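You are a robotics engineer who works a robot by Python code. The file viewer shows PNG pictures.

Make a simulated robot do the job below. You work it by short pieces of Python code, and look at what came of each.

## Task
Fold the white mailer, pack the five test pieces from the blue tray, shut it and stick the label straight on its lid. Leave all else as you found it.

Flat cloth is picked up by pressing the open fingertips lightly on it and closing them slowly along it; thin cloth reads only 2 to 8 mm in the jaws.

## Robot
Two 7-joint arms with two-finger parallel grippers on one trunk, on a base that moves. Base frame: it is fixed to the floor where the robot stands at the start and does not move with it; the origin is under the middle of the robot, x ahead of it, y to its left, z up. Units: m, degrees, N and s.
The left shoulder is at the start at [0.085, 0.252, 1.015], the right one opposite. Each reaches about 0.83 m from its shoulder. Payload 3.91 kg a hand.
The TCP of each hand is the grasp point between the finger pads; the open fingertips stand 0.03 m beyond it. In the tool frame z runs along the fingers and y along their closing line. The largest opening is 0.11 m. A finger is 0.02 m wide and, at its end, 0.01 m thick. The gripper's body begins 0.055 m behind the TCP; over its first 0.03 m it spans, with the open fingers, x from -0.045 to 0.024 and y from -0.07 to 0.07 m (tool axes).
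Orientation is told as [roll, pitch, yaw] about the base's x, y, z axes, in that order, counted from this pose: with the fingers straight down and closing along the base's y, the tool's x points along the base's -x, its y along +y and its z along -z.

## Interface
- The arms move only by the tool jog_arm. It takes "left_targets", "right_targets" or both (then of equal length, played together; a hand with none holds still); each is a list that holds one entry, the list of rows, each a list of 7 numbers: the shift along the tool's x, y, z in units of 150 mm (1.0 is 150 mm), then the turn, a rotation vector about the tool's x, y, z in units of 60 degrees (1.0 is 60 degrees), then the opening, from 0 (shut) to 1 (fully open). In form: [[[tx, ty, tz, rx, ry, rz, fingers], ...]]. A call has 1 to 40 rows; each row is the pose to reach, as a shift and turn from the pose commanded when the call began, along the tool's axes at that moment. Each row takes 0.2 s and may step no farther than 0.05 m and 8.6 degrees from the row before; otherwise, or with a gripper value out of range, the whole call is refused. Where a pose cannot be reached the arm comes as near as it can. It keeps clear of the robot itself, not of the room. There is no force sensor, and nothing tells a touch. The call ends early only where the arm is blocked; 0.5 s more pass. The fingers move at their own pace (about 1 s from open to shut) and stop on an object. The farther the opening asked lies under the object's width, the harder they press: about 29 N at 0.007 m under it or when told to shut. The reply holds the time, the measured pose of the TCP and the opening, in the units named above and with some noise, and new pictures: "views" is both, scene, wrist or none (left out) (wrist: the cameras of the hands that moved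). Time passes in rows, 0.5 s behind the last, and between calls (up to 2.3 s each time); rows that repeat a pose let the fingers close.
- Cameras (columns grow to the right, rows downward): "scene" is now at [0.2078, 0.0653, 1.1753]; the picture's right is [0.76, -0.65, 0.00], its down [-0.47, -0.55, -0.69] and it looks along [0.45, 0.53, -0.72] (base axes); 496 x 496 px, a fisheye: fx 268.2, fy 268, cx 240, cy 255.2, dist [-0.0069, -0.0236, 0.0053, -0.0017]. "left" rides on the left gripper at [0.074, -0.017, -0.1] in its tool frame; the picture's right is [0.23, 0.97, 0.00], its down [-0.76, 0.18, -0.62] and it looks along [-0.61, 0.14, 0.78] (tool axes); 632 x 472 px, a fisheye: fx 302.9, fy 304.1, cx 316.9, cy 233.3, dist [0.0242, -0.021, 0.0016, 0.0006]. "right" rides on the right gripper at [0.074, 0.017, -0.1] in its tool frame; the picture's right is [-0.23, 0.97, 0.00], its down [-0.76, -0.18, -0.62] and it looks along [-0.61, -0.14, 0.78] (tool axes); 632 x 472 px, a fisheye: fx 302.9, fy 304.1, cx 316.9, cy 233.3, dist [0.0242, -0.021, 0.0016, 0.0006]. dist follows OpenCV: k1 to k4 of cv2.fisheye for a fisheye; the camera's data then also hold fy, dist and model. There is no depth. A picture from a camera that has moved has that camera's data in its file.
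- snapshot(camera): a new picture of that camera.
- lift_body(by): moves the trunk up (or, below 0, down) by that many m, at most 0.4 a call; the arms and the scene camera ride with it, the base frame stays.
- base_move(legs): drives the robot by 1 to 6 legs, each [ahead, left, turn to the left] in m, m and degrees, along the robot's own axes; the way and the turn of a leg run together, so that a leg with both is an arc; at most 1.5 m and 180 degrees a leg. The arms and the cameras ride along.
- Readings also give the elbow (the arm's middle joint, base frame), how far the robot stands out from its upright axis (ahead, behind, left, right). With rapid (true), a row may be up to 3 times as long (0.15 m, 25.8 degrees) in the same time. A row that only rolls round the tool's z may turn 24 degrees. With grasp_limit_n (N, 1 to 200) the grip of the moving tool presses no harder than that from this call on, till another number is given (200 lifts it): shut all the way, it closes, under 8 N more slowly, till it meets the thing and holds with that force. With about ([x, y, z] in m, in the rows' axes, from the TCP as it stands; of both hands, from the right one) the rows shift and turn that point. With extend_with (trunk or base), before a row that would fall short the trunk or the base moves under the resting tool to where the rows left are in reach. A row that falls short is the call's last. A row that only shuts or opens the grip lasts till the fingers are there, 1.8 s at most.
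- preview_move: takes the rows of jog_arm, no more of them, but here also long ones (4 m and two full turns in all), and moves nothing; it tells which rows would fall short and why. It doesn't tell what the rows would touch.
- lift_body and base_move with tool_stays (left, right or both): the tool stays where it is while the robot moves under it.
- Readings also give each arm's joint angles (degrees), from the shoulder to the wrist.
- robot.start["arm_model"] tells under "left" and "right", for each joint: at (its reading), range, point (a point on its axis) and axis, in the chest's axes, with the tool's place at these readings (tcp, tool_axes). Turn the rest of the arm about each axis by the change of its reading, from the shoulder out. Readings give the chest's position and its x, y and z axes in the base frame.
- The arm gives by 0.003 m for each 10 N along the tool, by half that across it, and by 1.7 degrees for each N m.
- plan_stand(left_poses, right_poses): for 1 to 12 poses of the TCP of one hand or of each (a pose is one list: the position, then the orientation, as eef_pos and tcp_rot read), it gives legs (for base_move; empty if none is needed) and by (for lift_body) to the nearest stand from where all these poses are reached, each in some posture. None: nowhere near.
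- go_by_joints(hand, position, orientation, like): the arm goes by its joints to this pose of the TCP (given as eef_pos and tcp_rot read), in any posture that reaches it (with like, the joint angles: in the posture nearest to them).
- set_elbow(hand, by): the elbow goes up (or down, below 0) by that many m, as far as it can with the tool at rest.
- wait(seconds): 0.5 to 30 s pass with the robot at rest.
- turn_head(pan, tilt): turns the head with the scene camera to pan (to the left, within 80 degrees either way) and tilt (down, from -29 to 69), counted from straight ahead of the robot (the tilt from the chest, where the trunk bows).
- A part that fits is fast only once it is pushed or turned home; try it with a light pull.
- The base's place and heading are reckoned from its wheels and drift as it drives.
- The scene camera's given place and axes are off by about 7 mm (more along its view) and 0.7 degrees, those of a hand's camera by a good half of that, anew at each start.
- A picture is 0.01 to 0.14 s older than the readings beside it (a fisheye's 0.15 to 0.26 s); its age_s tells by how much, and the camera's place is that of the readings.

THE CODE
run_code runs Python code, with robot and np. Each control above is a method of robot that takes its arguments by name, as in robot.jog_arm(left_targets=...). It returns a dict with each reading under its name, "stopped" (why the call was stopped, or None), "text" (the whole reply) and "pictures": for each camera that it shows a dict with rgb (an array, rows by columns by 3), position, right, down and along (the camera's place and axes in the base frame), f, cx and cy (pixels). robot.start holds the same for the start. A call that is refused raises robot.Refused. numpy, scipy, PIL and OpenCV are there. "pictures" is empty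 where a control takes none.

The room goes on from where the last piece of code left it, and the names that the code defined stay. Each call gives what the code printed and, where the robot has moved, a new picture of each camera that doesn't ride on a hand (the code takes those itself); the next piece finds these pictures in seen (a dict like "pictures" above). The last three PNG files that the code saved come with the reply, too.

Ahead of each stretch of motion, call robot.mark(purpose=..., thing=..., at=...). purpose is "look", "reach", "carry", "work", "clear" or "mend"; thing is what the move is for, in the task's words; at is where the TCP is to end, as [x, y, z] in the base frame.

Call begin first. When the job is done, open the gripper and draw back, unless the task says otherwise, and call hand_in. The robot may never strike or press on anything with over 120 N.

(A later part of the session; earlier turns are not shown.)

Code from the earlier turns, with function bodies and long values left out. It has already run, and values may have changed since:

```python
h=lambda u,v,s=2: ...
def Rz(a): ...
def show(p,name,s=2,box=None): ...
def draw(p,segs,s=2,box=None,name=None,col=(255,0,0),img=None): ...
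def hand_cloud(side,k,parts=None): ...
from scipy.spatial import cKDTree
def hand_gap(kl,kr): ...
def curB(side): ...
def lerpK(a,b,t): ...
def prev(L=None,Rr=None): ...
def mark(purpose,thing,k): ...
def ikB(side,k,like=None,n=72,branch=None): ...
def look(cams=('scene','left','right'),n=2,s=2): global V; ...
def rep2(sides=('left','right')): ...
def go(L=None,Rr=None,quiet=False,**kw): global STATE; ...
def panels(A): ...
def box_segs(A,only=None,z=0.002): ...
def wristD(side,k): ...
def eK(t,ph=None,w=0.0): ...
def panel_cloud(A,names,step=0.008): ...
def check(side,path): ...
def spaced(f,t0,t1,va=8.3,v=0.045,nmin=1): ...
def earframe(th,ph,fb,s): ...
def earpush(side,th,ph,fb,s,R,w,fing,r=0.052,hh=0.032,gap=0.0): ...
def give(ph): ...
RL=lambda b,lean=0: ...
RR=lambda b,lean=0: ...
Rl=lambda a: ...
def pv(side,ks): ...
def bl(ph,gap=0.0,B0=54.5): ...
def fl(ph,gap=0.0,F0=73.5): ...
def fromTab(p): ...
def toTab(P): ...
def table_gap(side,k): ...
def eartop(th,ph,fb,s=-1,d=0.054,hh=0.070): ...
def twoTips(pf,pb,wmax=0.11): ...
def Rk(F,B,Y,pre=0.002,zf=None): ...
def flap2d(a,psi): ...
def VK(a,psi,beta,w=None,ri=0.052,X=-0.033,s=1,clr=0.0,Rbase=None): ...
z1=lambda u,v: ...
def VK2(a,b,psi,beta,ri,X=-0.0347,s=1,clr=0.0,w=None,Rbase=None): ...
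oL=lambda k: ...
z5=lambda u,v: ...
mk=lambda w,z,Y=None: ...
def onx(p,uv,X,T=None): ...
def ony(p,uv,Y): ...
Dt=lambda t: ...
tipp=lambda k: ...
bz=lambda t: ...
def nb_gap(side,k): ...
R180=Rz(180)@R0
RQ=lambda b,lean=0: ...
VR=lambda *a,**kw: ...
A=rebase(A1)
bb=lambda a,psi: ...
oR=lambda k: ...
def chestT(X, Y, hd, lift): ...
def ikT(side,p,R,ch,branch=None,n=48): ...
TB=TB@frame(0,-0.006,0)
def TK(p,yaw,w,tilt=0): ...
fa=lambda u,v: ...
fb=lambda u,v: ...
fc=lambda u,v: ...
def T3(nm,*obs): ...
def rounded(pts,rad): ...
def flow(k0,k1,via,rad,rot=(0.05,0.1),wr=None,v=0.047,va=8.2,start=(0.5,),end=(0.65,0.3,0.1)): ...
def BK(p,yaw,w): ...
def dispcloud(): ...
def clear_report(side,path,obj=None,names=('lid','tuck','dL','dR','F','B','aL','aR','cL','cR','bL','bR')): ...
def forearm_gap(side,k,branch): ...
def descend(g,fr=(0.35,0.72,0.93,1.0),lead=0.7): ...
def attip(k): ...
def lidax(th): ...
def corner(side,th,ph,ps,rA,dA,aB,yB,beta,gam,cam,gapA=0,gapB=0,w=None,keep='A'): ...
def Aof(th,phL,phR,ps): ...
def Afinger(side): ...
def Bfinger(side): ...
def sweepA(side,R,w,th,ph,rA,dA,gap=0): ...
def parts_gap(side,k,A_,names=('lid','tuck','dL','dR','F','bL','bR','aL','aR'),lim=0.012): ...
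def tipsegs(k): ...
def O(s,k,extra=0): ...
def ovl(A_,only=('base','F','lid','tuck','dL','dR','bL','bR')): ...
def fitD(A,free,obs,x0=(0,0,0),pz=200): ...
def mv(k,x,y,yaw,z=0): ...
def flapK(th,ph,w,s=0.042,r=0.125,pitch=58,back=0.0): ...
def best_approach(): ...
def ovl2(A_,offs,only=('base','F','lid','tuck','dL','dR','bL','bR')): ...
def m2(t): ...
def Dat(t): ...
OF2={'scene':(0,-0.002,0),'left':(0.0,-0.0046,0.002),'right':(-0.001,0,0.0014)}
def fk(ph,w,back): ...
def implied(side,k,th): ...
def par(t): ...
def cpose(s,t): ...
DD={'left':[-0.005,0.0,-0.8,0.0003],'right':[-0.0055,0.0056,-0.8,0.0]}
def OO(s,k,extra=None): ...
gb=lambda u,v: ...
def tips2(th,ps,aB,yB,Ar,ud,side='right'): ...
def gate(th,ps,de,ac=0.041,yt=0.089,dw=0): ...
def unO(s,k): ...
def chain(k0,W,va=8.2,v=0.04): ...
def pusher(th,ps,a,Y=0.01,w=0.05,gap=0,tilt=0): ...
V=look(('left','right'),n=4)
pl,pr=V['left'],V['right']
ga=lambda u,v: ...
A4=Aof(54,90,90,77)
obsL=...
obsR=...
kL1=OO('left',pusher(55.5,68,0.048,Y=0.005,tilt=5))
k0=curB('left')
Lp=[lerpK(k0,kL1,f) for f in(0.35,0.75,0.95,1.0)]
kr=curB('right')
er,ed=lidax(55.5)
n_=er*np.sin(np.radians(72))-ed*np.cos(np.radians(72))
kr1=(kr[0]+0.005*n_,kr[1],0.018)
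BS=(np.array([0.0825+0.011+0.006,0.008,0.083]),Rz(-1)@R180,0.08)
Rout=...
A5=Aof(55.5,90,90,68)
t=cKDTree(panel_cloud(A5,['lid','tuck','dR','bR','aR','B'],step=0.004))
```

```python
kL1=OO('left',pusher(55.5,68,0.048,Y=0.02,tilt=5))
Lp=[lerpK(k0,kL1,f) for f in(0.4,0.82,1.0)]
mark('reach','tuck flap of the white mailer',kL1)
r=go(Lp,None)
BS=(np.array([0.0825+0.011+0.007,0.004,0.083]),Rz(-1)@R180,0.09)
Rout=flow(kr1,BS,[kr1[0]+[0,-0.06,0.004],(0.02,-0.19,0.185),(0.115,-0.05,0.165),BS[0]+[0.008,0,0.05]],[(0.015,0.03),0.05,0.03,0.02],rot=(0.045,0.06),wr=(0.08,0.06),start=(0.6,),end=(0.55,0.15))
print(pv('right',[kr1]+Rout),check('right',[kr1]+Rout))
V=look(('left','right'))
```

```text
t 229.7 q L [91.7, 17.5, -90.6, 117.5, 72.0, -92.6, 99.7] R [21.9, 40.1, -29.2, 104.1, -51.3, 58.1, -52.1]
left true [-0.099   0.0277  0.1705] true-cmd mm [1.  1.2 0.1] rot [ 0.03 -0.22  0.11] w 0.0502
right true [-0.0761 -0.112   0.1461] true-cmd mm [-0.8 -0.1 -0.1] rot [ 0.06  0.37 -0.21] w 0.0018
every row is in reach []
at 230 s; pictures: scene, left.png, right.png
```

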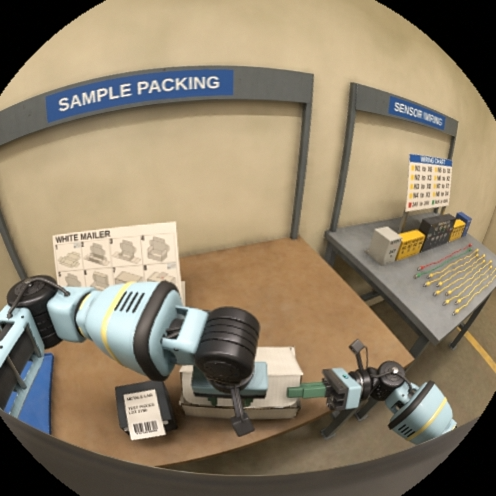

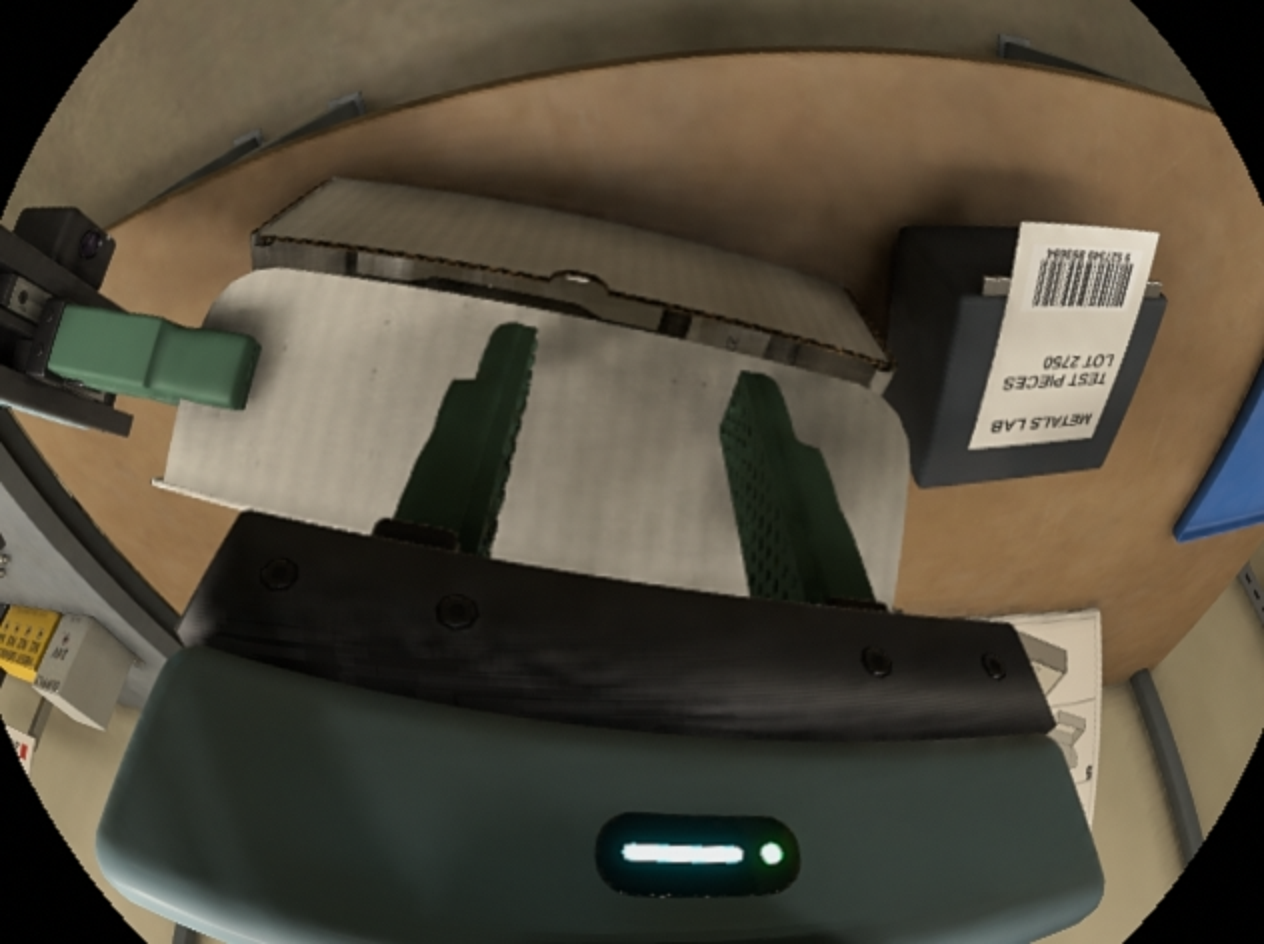

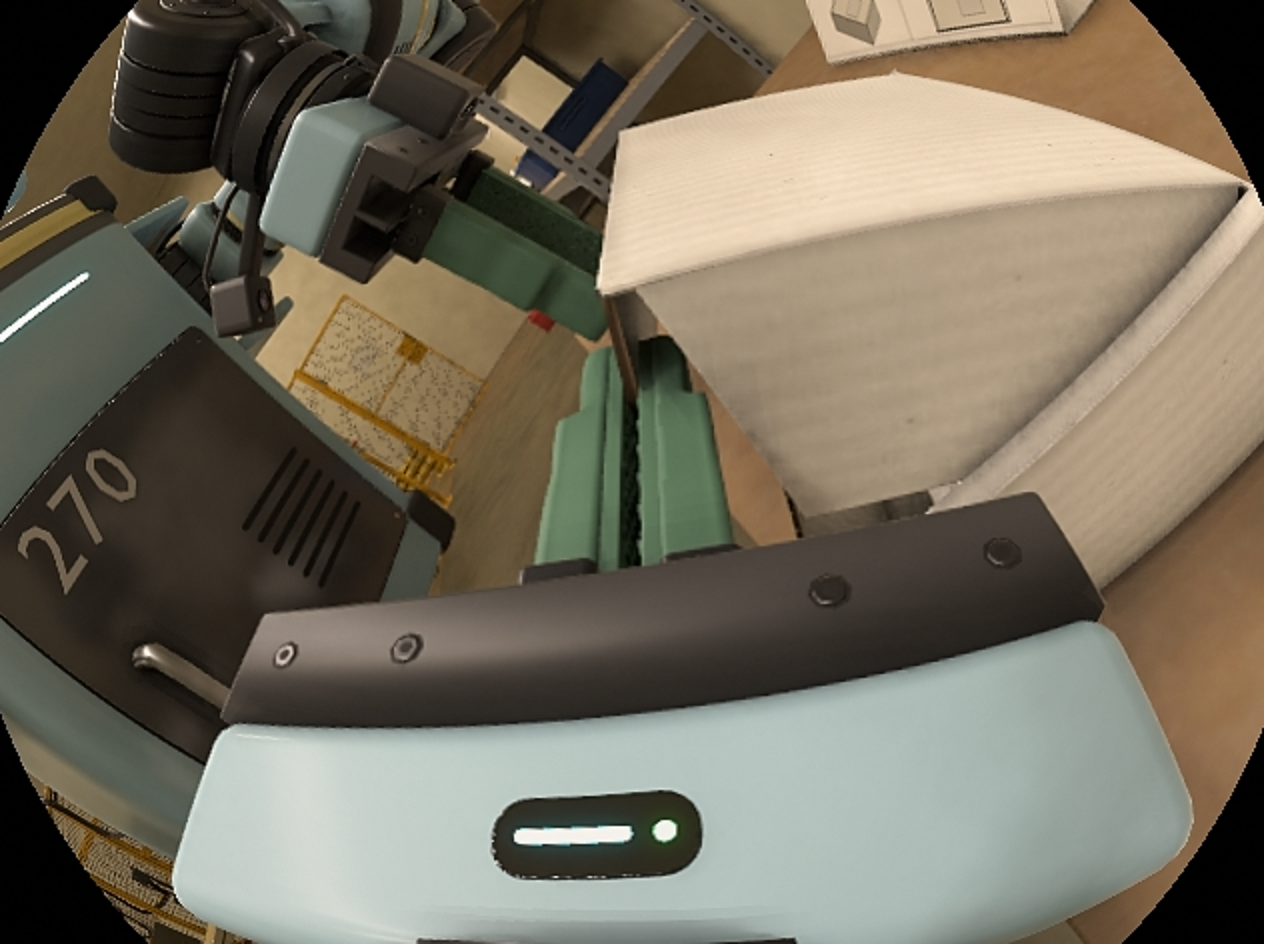

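```python
look(); print(A); print(OF2); rep2()
ovl2(Aof(56,A['dL'],A['dR'],85),OF2)
```

```text
{'x': 0, 'y': 0, 'yaw': 0, 'F': 89.5, 'B': 89.5, 'lid': 0, 'tuck': 0, 'eFL': 90, 'eFR': 90, 'eBL': 90, 'eBR': 90, 'aL': 90, 'bL': 90, 'cL': 90, 'aR': 90, 'bR': 90, 'cR': 90, 'dL': 54, 'dR': 0}
{'scene': (0, -0.002, 0), 'left': (0.0, -0.0046, 0.002), 'right': (-0.001, 0, 0.0014)}
left true [-0.099   0.0277  0.1705] true-cmd mm [1.  1.2 0.1] rot [ 0.03 -0.22  0.11] w 0.0502
right true [-0.0761 -0.112   0.1461] true-cmd mm [-0.8 -0.1 -0.1] rot [ 0.06  0.37 -0.21] w 0.0018
at 230 s; pictures: scene.png, left.png, right.png
```

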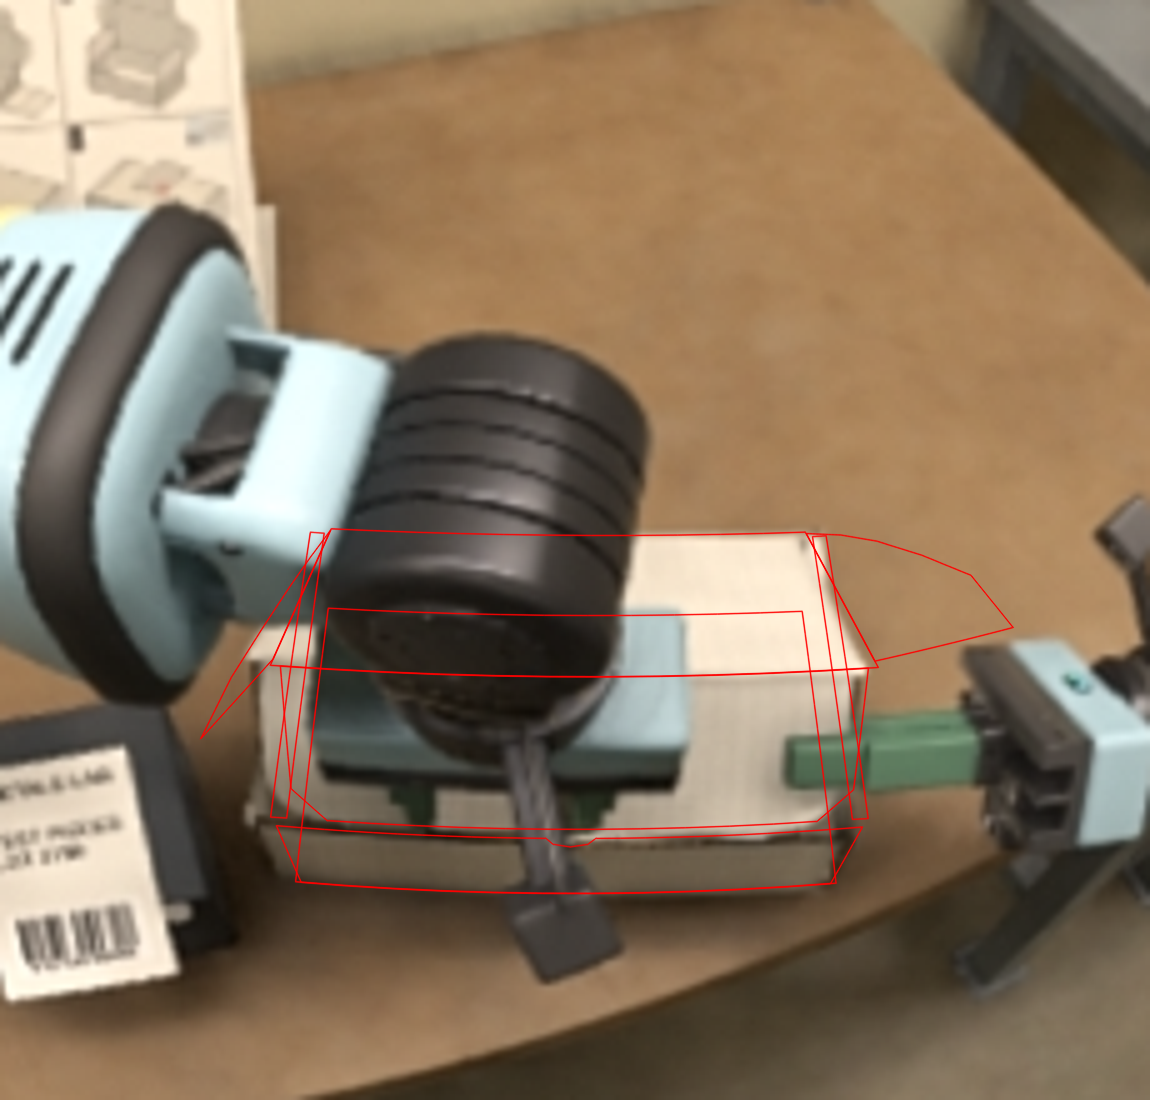

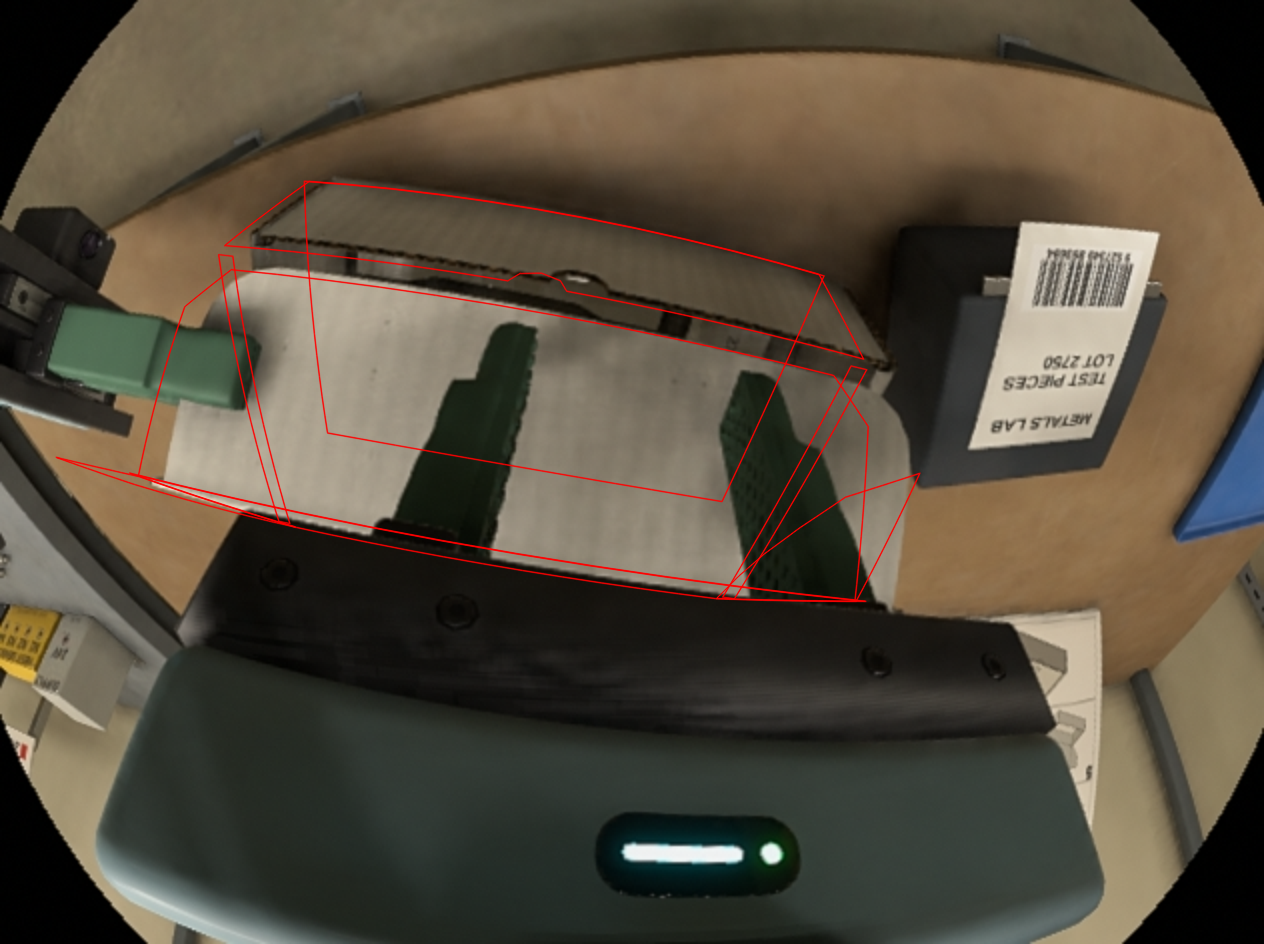

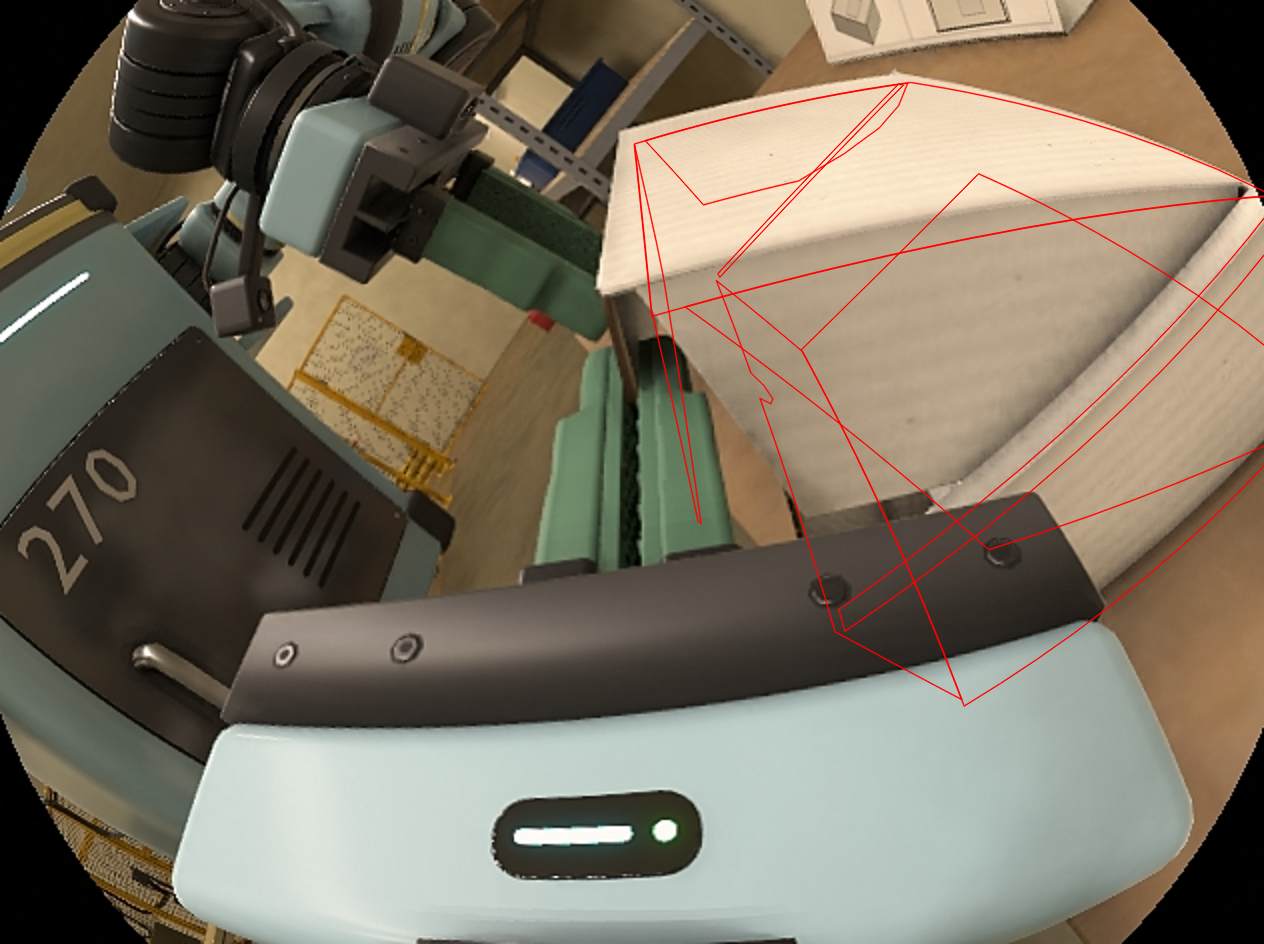

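```python
Pn=panels(Aof(56,100,100,85))
for n in ['lid','tuck','F','B','base']:
    T,pts=Pn[n]; print(n,[tuple(np.round(p,4)) for p in pts]); print(np.round(np.array([T[:3,:3]@np.array([p[0],p[1],0.001])+T[:3,3] for p in pts]),4))
```

```text
lid [(np.float64(0.157), np.float64(-0.118)), (np.float64(0.315), np.float64(-0.118)), (np.float64(0.315), np.float64(0.118)), (np.float64(0.157), np.float64(0.118))]
[[ 0.0822 -0.118   0.0765]
 [-0.0488 -0.118   0.1648]
 [-0.0488  0.118   0.1648]
 [ 0.0822  0.118   0.0765]]
tuck [(np.float64(0.315), np.float64(-0.114)), (np.float64(0.37), np.float64(-0.112)), (np.float64(0.384), np.float64(-0.098)), (np.float64(0.384), np.float64(0.098)), (np.float64(0.37), np.float64(0.112)), (np.float64(0.315), np.float64(0.114))]
[[-0.0488 -0.114   0.1648]
 [-0.0834 -0.112   0.1221]
 [-0.0923 -0.098   0.1112]
 [-0.0923  0.098   0.1112]
 [-0.0834  0.112   0.1221]
 [-0.0488  0.114   0.1648]]
F [(np.float64(-0.0815), np.float64(-0.1253)), (np.float64(-0.1567), np.float64(-0.1253)), (np.float64(-0.1567), np.float64(-0.0105)), (np.float64(-0.1495), np.float64(-0.0074)), (np.float64(-0.1462), np.float64(0.0)), (np.float64(-0.1495), np.float64(0.0074)), (np.float64(-0.1567), np.float64(0.0105)), (np.float64(-0.1567), np.float64(0.1253)), (np.float64(-0.0815), np.float64(0.1253))]
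[[-0.0815 -0.1253  0.001 ]
 [-0.0822 -0.1253  0.0762]
 [-0.0822 -0.0105  0.0762]
 [-0.0821 -0.0074  0.069 ]
 [-0.0821  0.      0.0657]
 [-0.0821  0.0074  0.069 ]
 [-0.0822  0.0105  0.0762]
 [-0.0822  0.1253  0.0762]
 [-0.0815  0.1253  0.001 ]]
B [(np.float64(0.0815), np.float64(-0.1253)), (np.float64(0.157), np.float64(-0.1253)), (np.float64(0.157), np.float64(0.1253)), (np.float64(0.0815), np.float64(0.1253))]
[[ 0.0815 -0.1253  0.001 ]
 [ 0.0822 -0.1253  0.0765]
 [ 0.0822  0.1253  0.0765]
 [ 0.0815  0.1253  0.001 ]]
base [(np.float64(-0.0815), np.float64(-0.128)), (np.float64(0.0815), np.float64(-0.128)), (np.float64(0.0815), np.float64(0.128)), (np.float64(-0.0815), np.float64(0.128))]
[[-0.0815 -0.128   0.001 ]
 [ 0.0815 -0.128   0.001 ]
 [ 0.0815  0.128   0.001 ]
 [-0.0815  0.128   0.001 ]]
at 230 s; pictures: none, as the robot has not moved
```

```python
A0=Aof(56,100,100,85)
obsR=[(V['right'],'lid',(0.315,-0.118,0.0),(599/2,292/2)),(V['right'],'lid',(0.315,0.118,0.0),(622/2,130/2)),(V['right'],'lid',(0.157,0.118,0.0),(895/2,74/2)),(V['right'],'lid',(0.157,-0.118,0.0),(1243/2,184/2))]
xr=fitD(A0,['lid','yaw'],obsR)
obsL=[(V['left'],'F',(-0.1567,-0.1253),(252/2,237/2)),(V['left'],'F',(-0.1567,0.1253),(890/2,365/2)),(V['left'],'F',(-0.1462,0),(576/2,271/2)),(V['left'],'base',(-0.0815,-0.128,0),(333/2,179/2)),(V['left'],'base',(-0.0815,0.128,0),(846/2,288/2)),(V['left'],'lid',(0.315,-0.118),(150/2,484/2)),(V['left'],'tuck',(0.384,-0.098),(256/2,270/2)),(V['left'],'tuck',(0.384,0.098),(872/2,392/2))]
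xl=fitD(A0,['lid','yaw','tuck'],obsL)
def ovl3(c,x,free,A0):
    B=dict(A0); B.update(zip(free,x[3:])); sg=[(a+TB[:3,:3]@x[:3],b+TB[:3,:3]@x[:3]) for a,b in box_segs(B,['base','F','lid','tuck','bL','bR'],z=0.001)]
    draw(V[c],sg,5 if c=='scene' else 2,(130,240,360,460) if c=='scene' else None,c+'.png')
ovl3('left',xl,['lid','yaw','tuck'],A0); ovl3('right',xr,['lid','yaw'],A0)
```

```text
offset mm [-5.3  6.5  6.6] {'lid': 55.5, 'yaw': -1.2} res [-0.2 -0.2 -0.3  0.8  1.6  0.4 -0.3 -0.2]
offset mm [-1.2  7.3  1.2] {'lid': 55.0, 'yaw': -1.0, 'tuck': 83.6} res [-0.2  0.5 -0.3  0.9  0.6  2.  -2.1 -2.4 -0.4 -3.   1.3 -0.3  0.   0.1  0.3  0.5]
at 230 s; pictures: left.png, right.png
```

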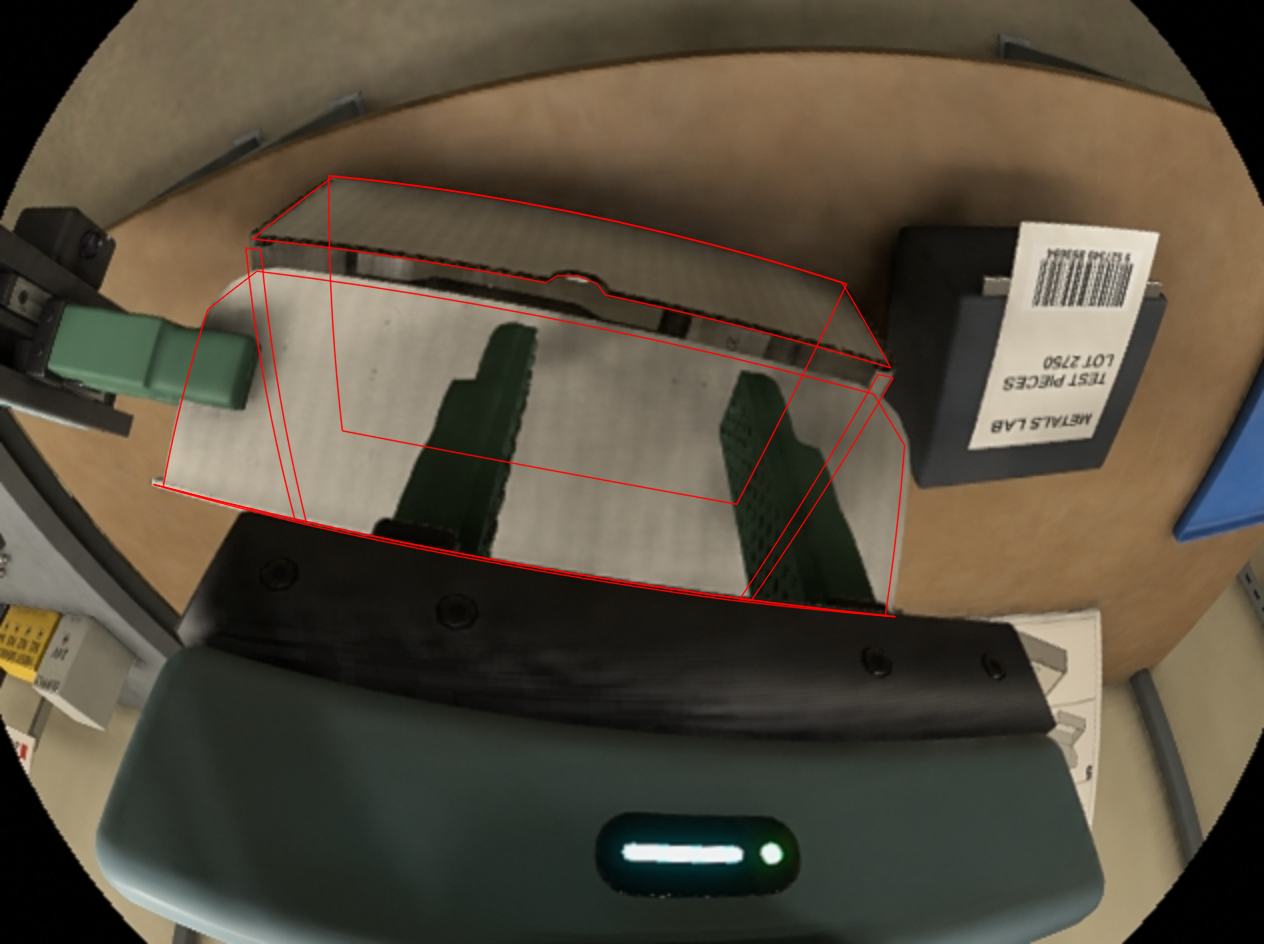

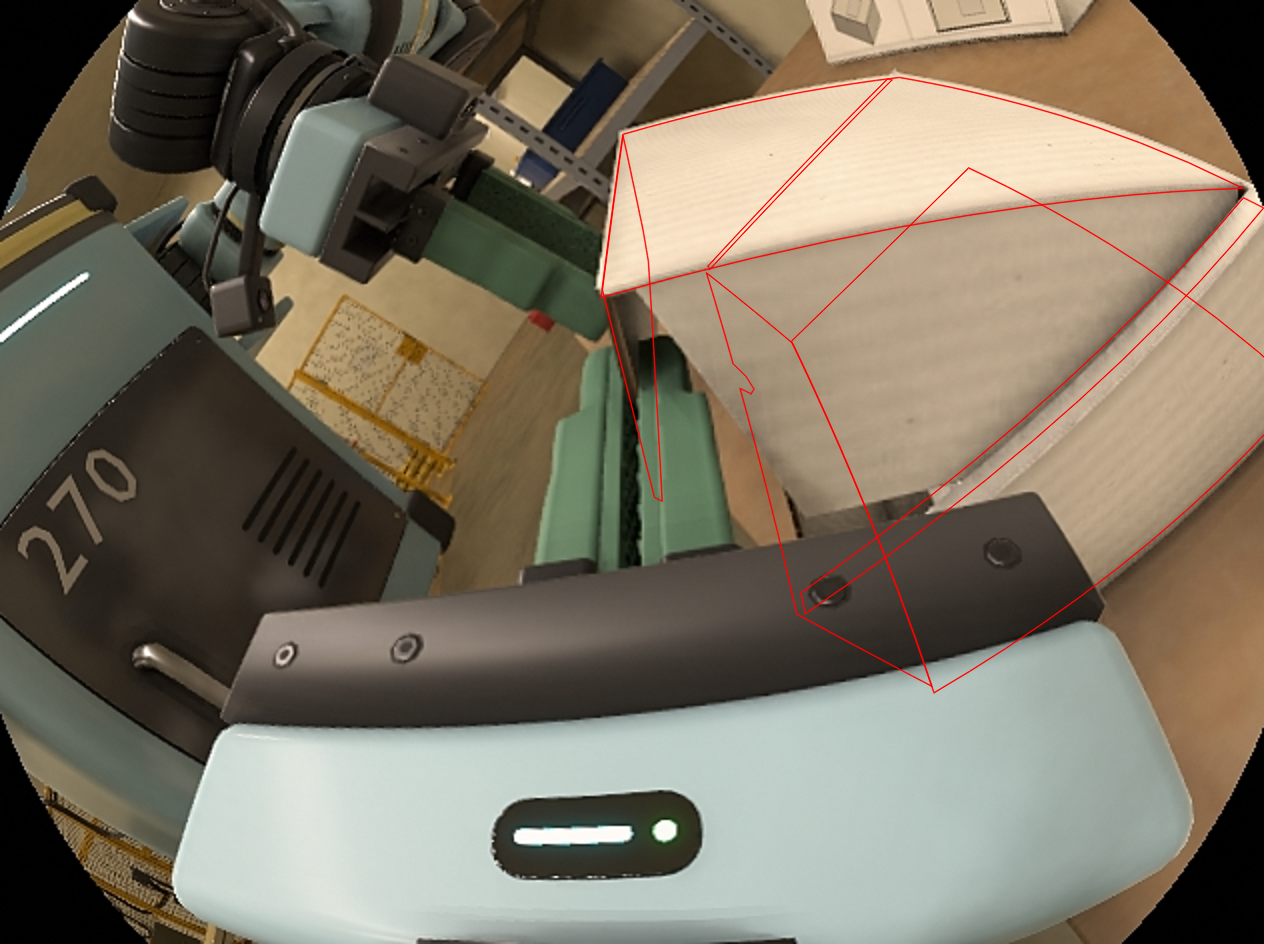

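```python
path=[kr1]+Rout
print(check('right',path))
for k in path: print(np.round(k[0],4),round(float(k[2]),3),end=' | ')
Acur=dict(Aof(55.2,92,92,72)); Acur.update(x=-0.003,y=0.007,yaw=-1.1)
print()
for i,k in enumerate(path): print(i,parts_gap('right',k,Acur,names=('lid','tuck','dR','B','aR','bR')),round(hand_gap(curB('left'),k),3))
prev(None,path)
```

```text
[]
[-0.0783 -0.1119  0.1501] 0.018 | [-0.0783 -0.1386  0.1519] 0.018 | [-0.0718 -0.1691  0.1559] 0.018 | [-0.0498 -0.1771  0.1631] 0.019 | [-0.0266 -0.1814  0.1704] 0.025 | [-0.0029 -0.1824  0.1767] 0.032 | [ 0.0202 -0.1751  0.1803] 0.038 | [ 0.0393 -0.1598  0.1804] 0.044 | [ 0.0539 -0.1401  0.1779] 0.05 | [ 0.0676 -0.1199  0.175 ] 0.057 | [ 0.0813 -0.0996  0.1721] 0.063 | [ 0.0951 -0.0793  0.1692] 0.069 | [ 0.1071 -0.0583  0.1649] 0.075 | [ 0.1123 -0.036   0.1561] 0.081 | [ 0.1107 -0.0146  0.144 ] 0.088 | [0.1054 0.004  0.1139] 0.09 | [0.1016 0.004  0.0896] 0.09 | [0.1005 0.004  0.083 ] 0.09 | 
0 ['f+tip/tuck:4', 'f+/tuck:4', 'f-tip/tuck:9', 'f-/tuck:9', 'f+tip/dR:5', 'f+/dR:2'] 0.067
1 ['f+tip/tuck:5', 'f-tip/tuck:11', 'f+tip/dR:4'] 0.085
2 [] 0.108
3 [] 0.112
4 [] 0.115
5 [] 0.121
6 [] 0.123
7 [] 0.121
8 [] 0.098
9 [] 0.08
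10 [] 0.077
11 [] 0.089
12 [] 0.107
13 [] 0.118
14 [] 0.124
15 [] 0.124
16 [] 0.118
17 ['f+tip/lid:12', 'f+/lid:11', 'f-tip/lid:11', 'f-/lid:10', 'f+tip/B:12', 'f+/B:11', 'f-tip/B:11', 'f-/B:10'] 0.116
rows 18 min hand gap 0.067 at 0
every row is in reach
at 230 s; pictures: scene
```

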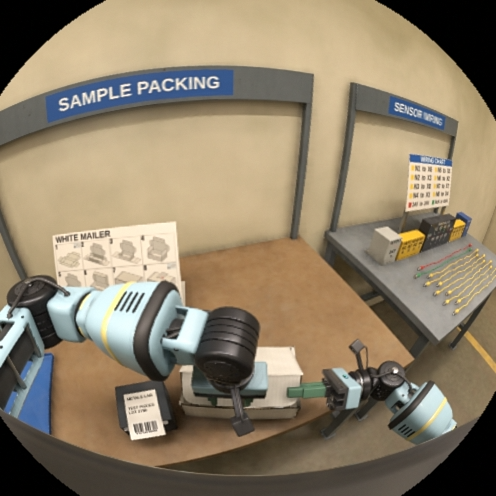

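```python
mark('clear','tuck flap of the lid',kr1)
go(None,[kr1]); look()
```

```text
t 230.5 q L [91.7, 17.5, -90.5, 117.6, 72.2, -92.6, 99.7] R [21.4, 40.4, -29.0, 105.3, -51.5, 57.5, -52.1]
left true [-0.1008  0.0263  0.171 ] true-cmd mm [-0.9 -0.2  0.6] rot [-0.02 -0.1  -0.13] w 0.0502
right true [-0.0817 -0.111   0.1513] true-cmd mm [-3.4  0.9  1.2] rot [ 0.11 -0.18 -0.18] w 0.0177
at 231 s; pictures: scene, scene.png, left.png, right.png
```

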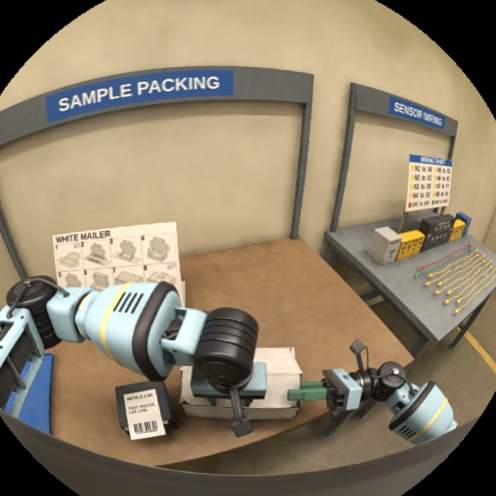

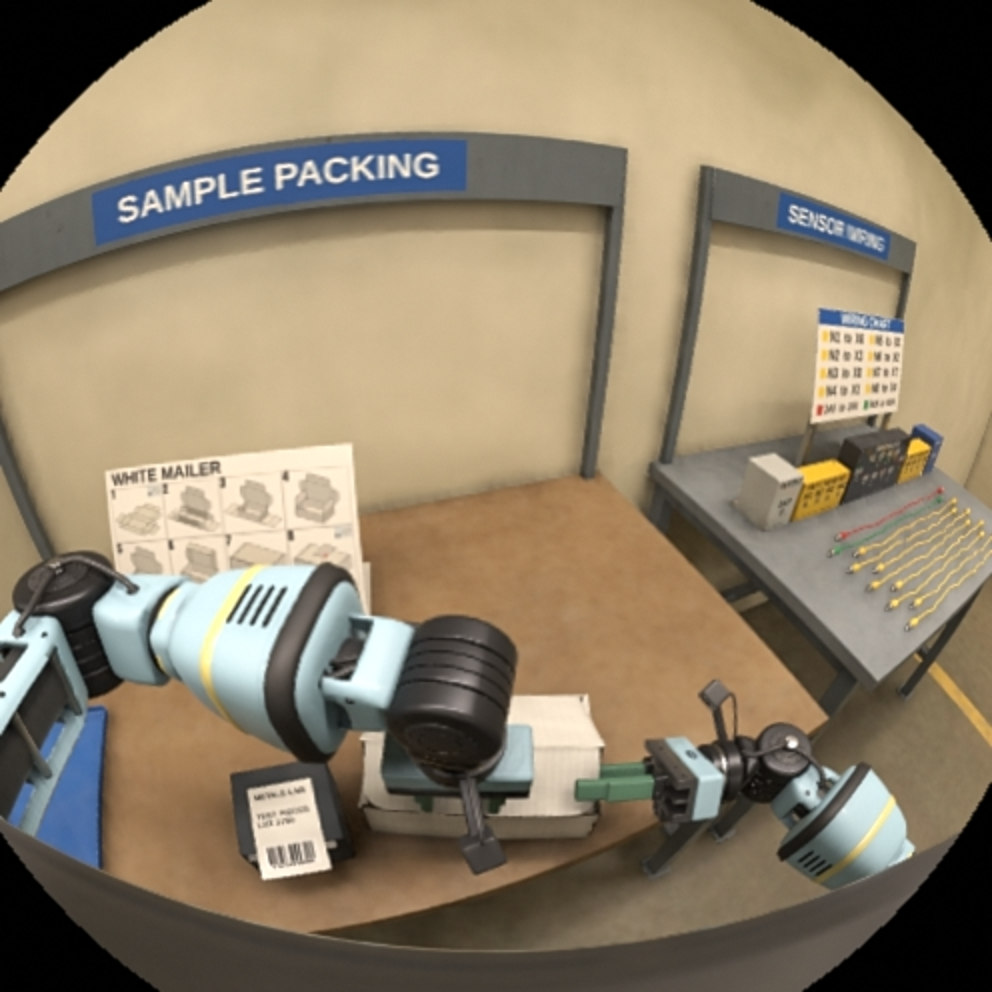

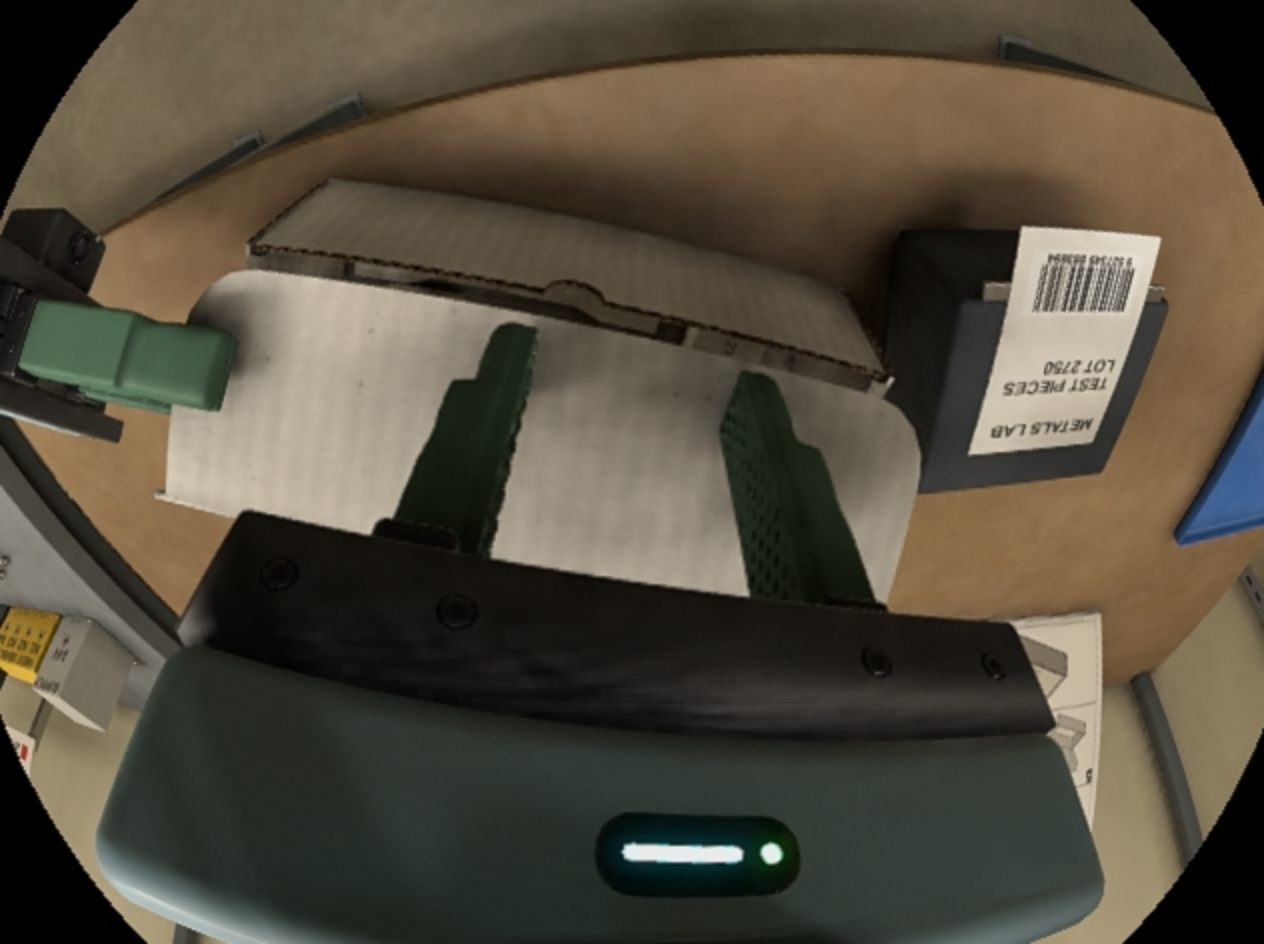

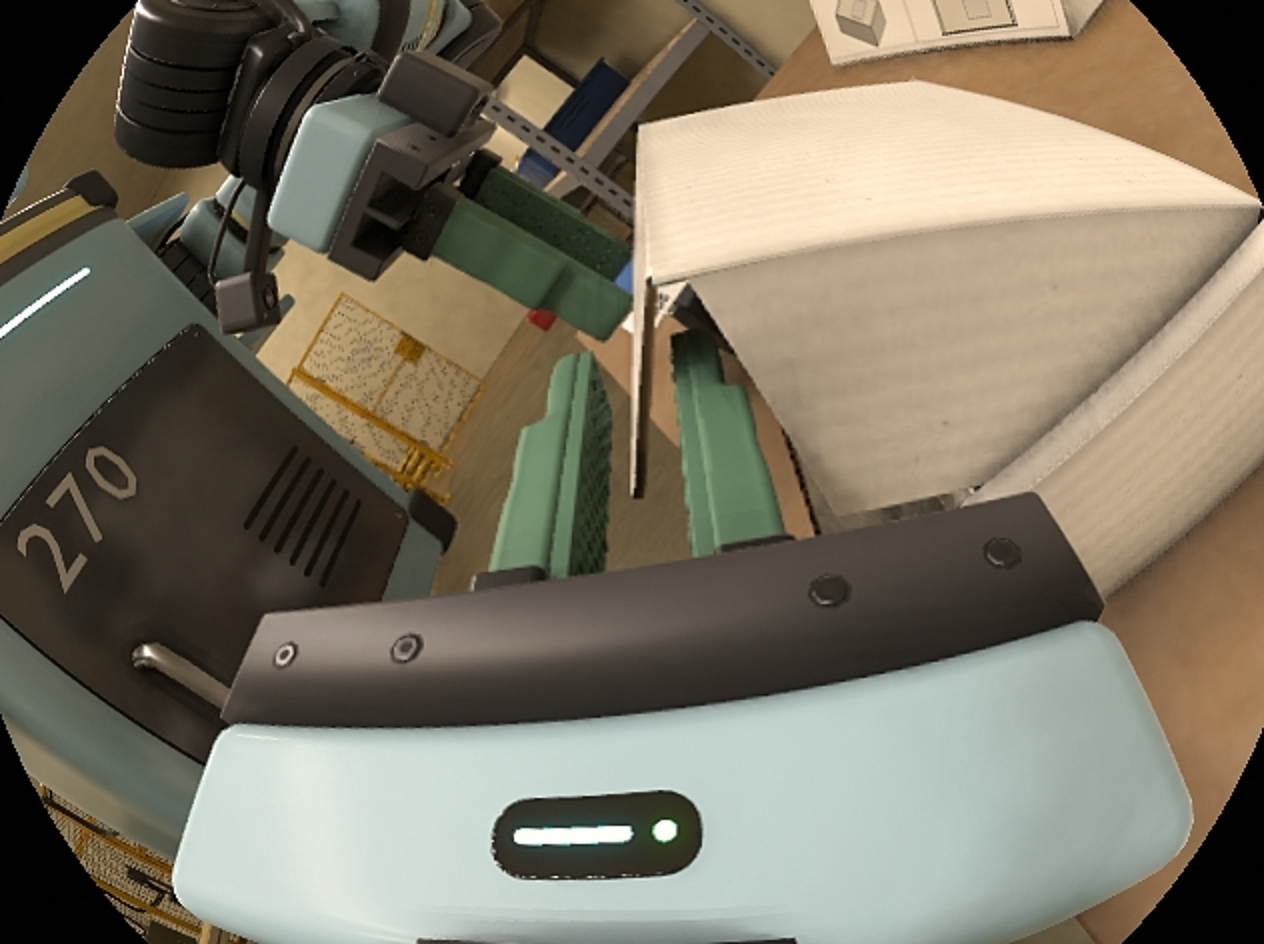

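```python
A0=Aof(54,100,100,72)
obsR=[(V['right'],'lid',(0.315,-0.118,0.0),(650/2,281/2)),(V['right'],'lid',(0.315,0.118,0.0),(639/2,126/2)),(V['right'],'lid',(0.157,0.118,0.0),(913/2,81/2)),(V['right'],'lid',(0.157,-0.118,0.0),(1260/2,204/2)),(V['right'],'tuck',(0.378,-0.107),(637/2,497/2))]
xr=fitD(A0,['lid','yaw','tuck'],obsR)
obsL=[(V['left'],'F',(-0.1567,-0.1253),(248/2,245/2)),(V['left'],'F',(-0.1567,0.1253),(887/2,377/2)),(V['left'],'F',(-0.1462,0),(572/2,283/2)),(V['left'],'base',(-0.0815,-0.128,0),(330/2,181/2)),(V['left'],'base',(-0.0815,0.128,0),(847/2,293/2)),(V['left'],'lid',(0.315,-0.118),(155/2,495/2)),(V['left'],'tuck',(0.384,-0.098),(240/2,270/2)),(V['left'],'tuck',(0.384,0.098),(886/2,398/2))]
xl=fitD(A0,['lid','yaw','tuck'],obsL)
ovl3('left',xl,['lid','yaw','tuck'],A0); ovl3('right',xr,['lid','yaw','tuck'],A0)
```

```text
offset mm [-5.2  8.8  3.2] {'lid': 54.2, 'yaw': -1.5, 'tuck': 73.1} res [-0.3 -0.9  0.9  0.2  1.5  0.3 -1.1 -0.3 -0.   1.5]
offset mm [-0.3  5.3  3.7] {'lid': 55.2, 'yaw': -1.3, 'tuck': 75.0} res [ 1.   1.   0.3 -0.5  1.6  0.8 -1.3  0.2 -1.6 -1.7 -1.2 -1.3  0.2  0.3  0.4  0.9]
at 231 s; pictures: left.png, right.png
```

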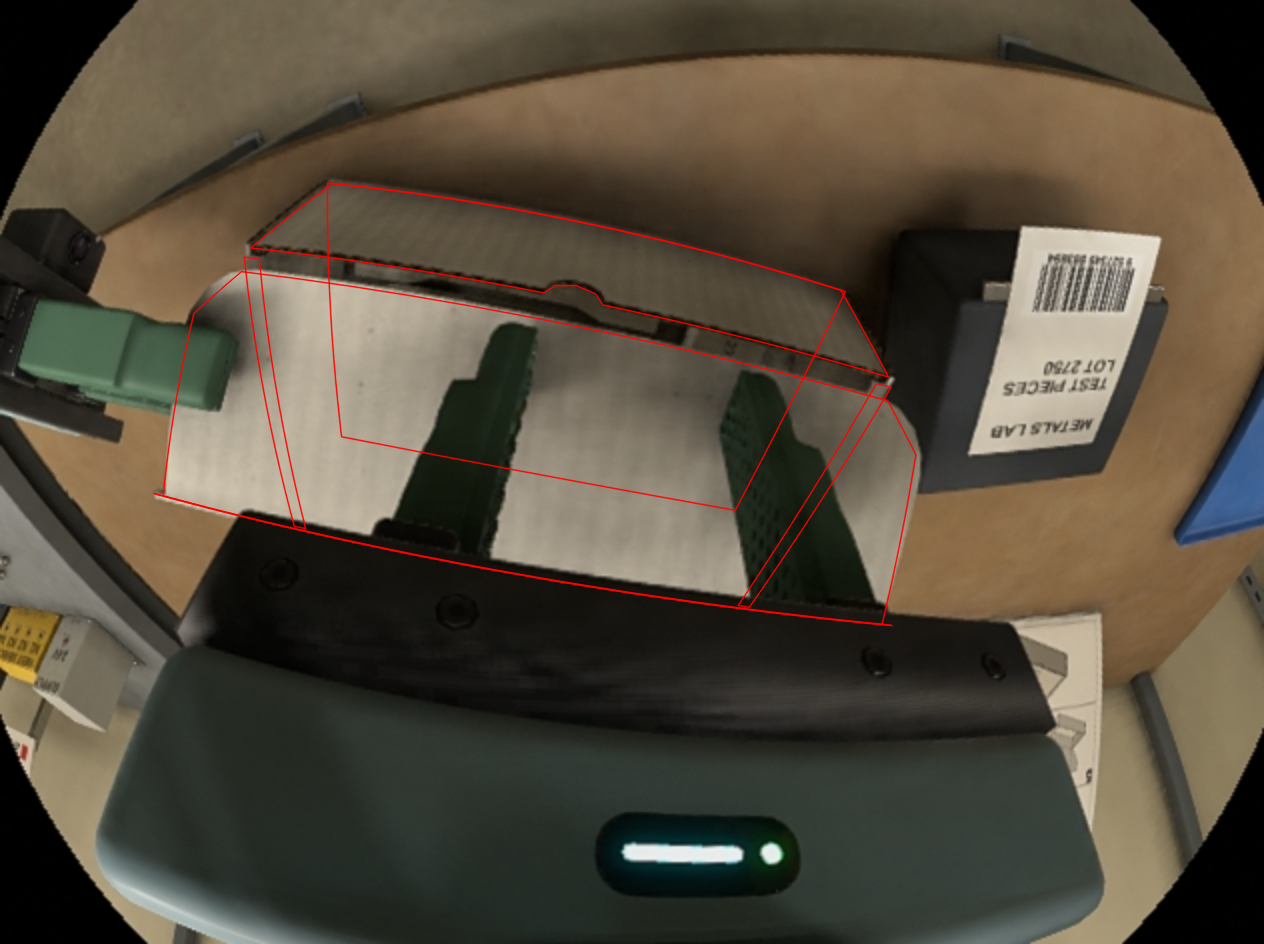

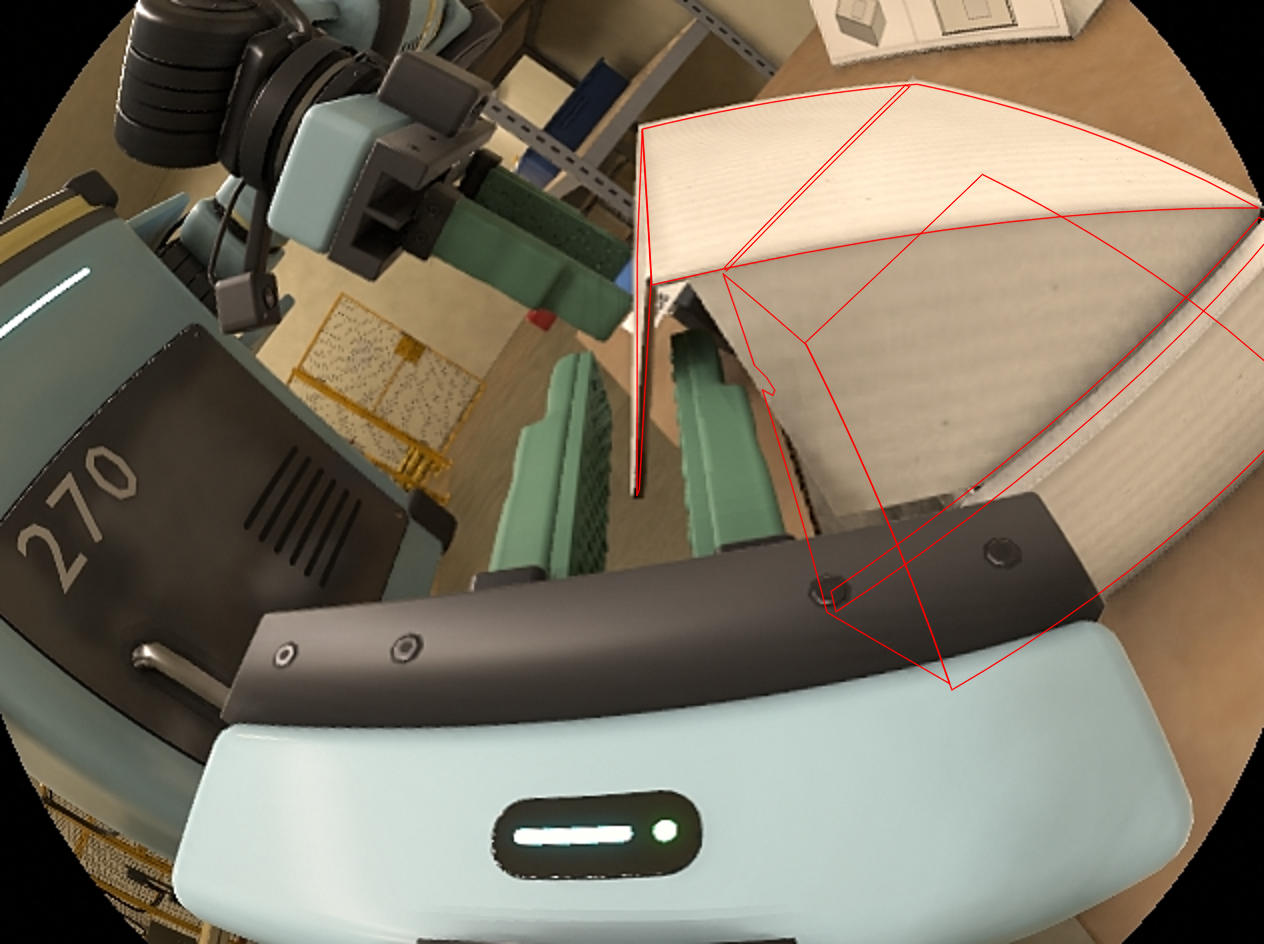

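```python
path=[tuple(k) for k in Rout]
path[-2]=(path[-2][0]+[-0.003,0,0],)+path[-2][1:]
path[-1]=(path[-1][0]+[-0.005,0,0],)+path[-1][1:]
print(check('right',path))
mark('reach','back wall of the mailer (steady it)',path[-1])
go(None,path); look()
```

```text
[]
t 234.5 q L [91.7, 17.5, -90.5, 117.6, 72.2, -92.6, 99.6] R [79.8, 3.0, -75.9, 60.2, -117.3, 88.1, 55.1]
left true [-0.1005  0.0261  0.1708] true-cmd mm [-0.5 -0.3  0.5] rot [ 0.01 -0.12 -0.12] w 0.0502
right true [0.0934 0.003  0.0843] true-cmd mm [-2.1 -1.   1.3] rot [0.11 0.13 0.14] w 0.09
at 235 s; pictures: scene, scene.png, left.png, right.png
```

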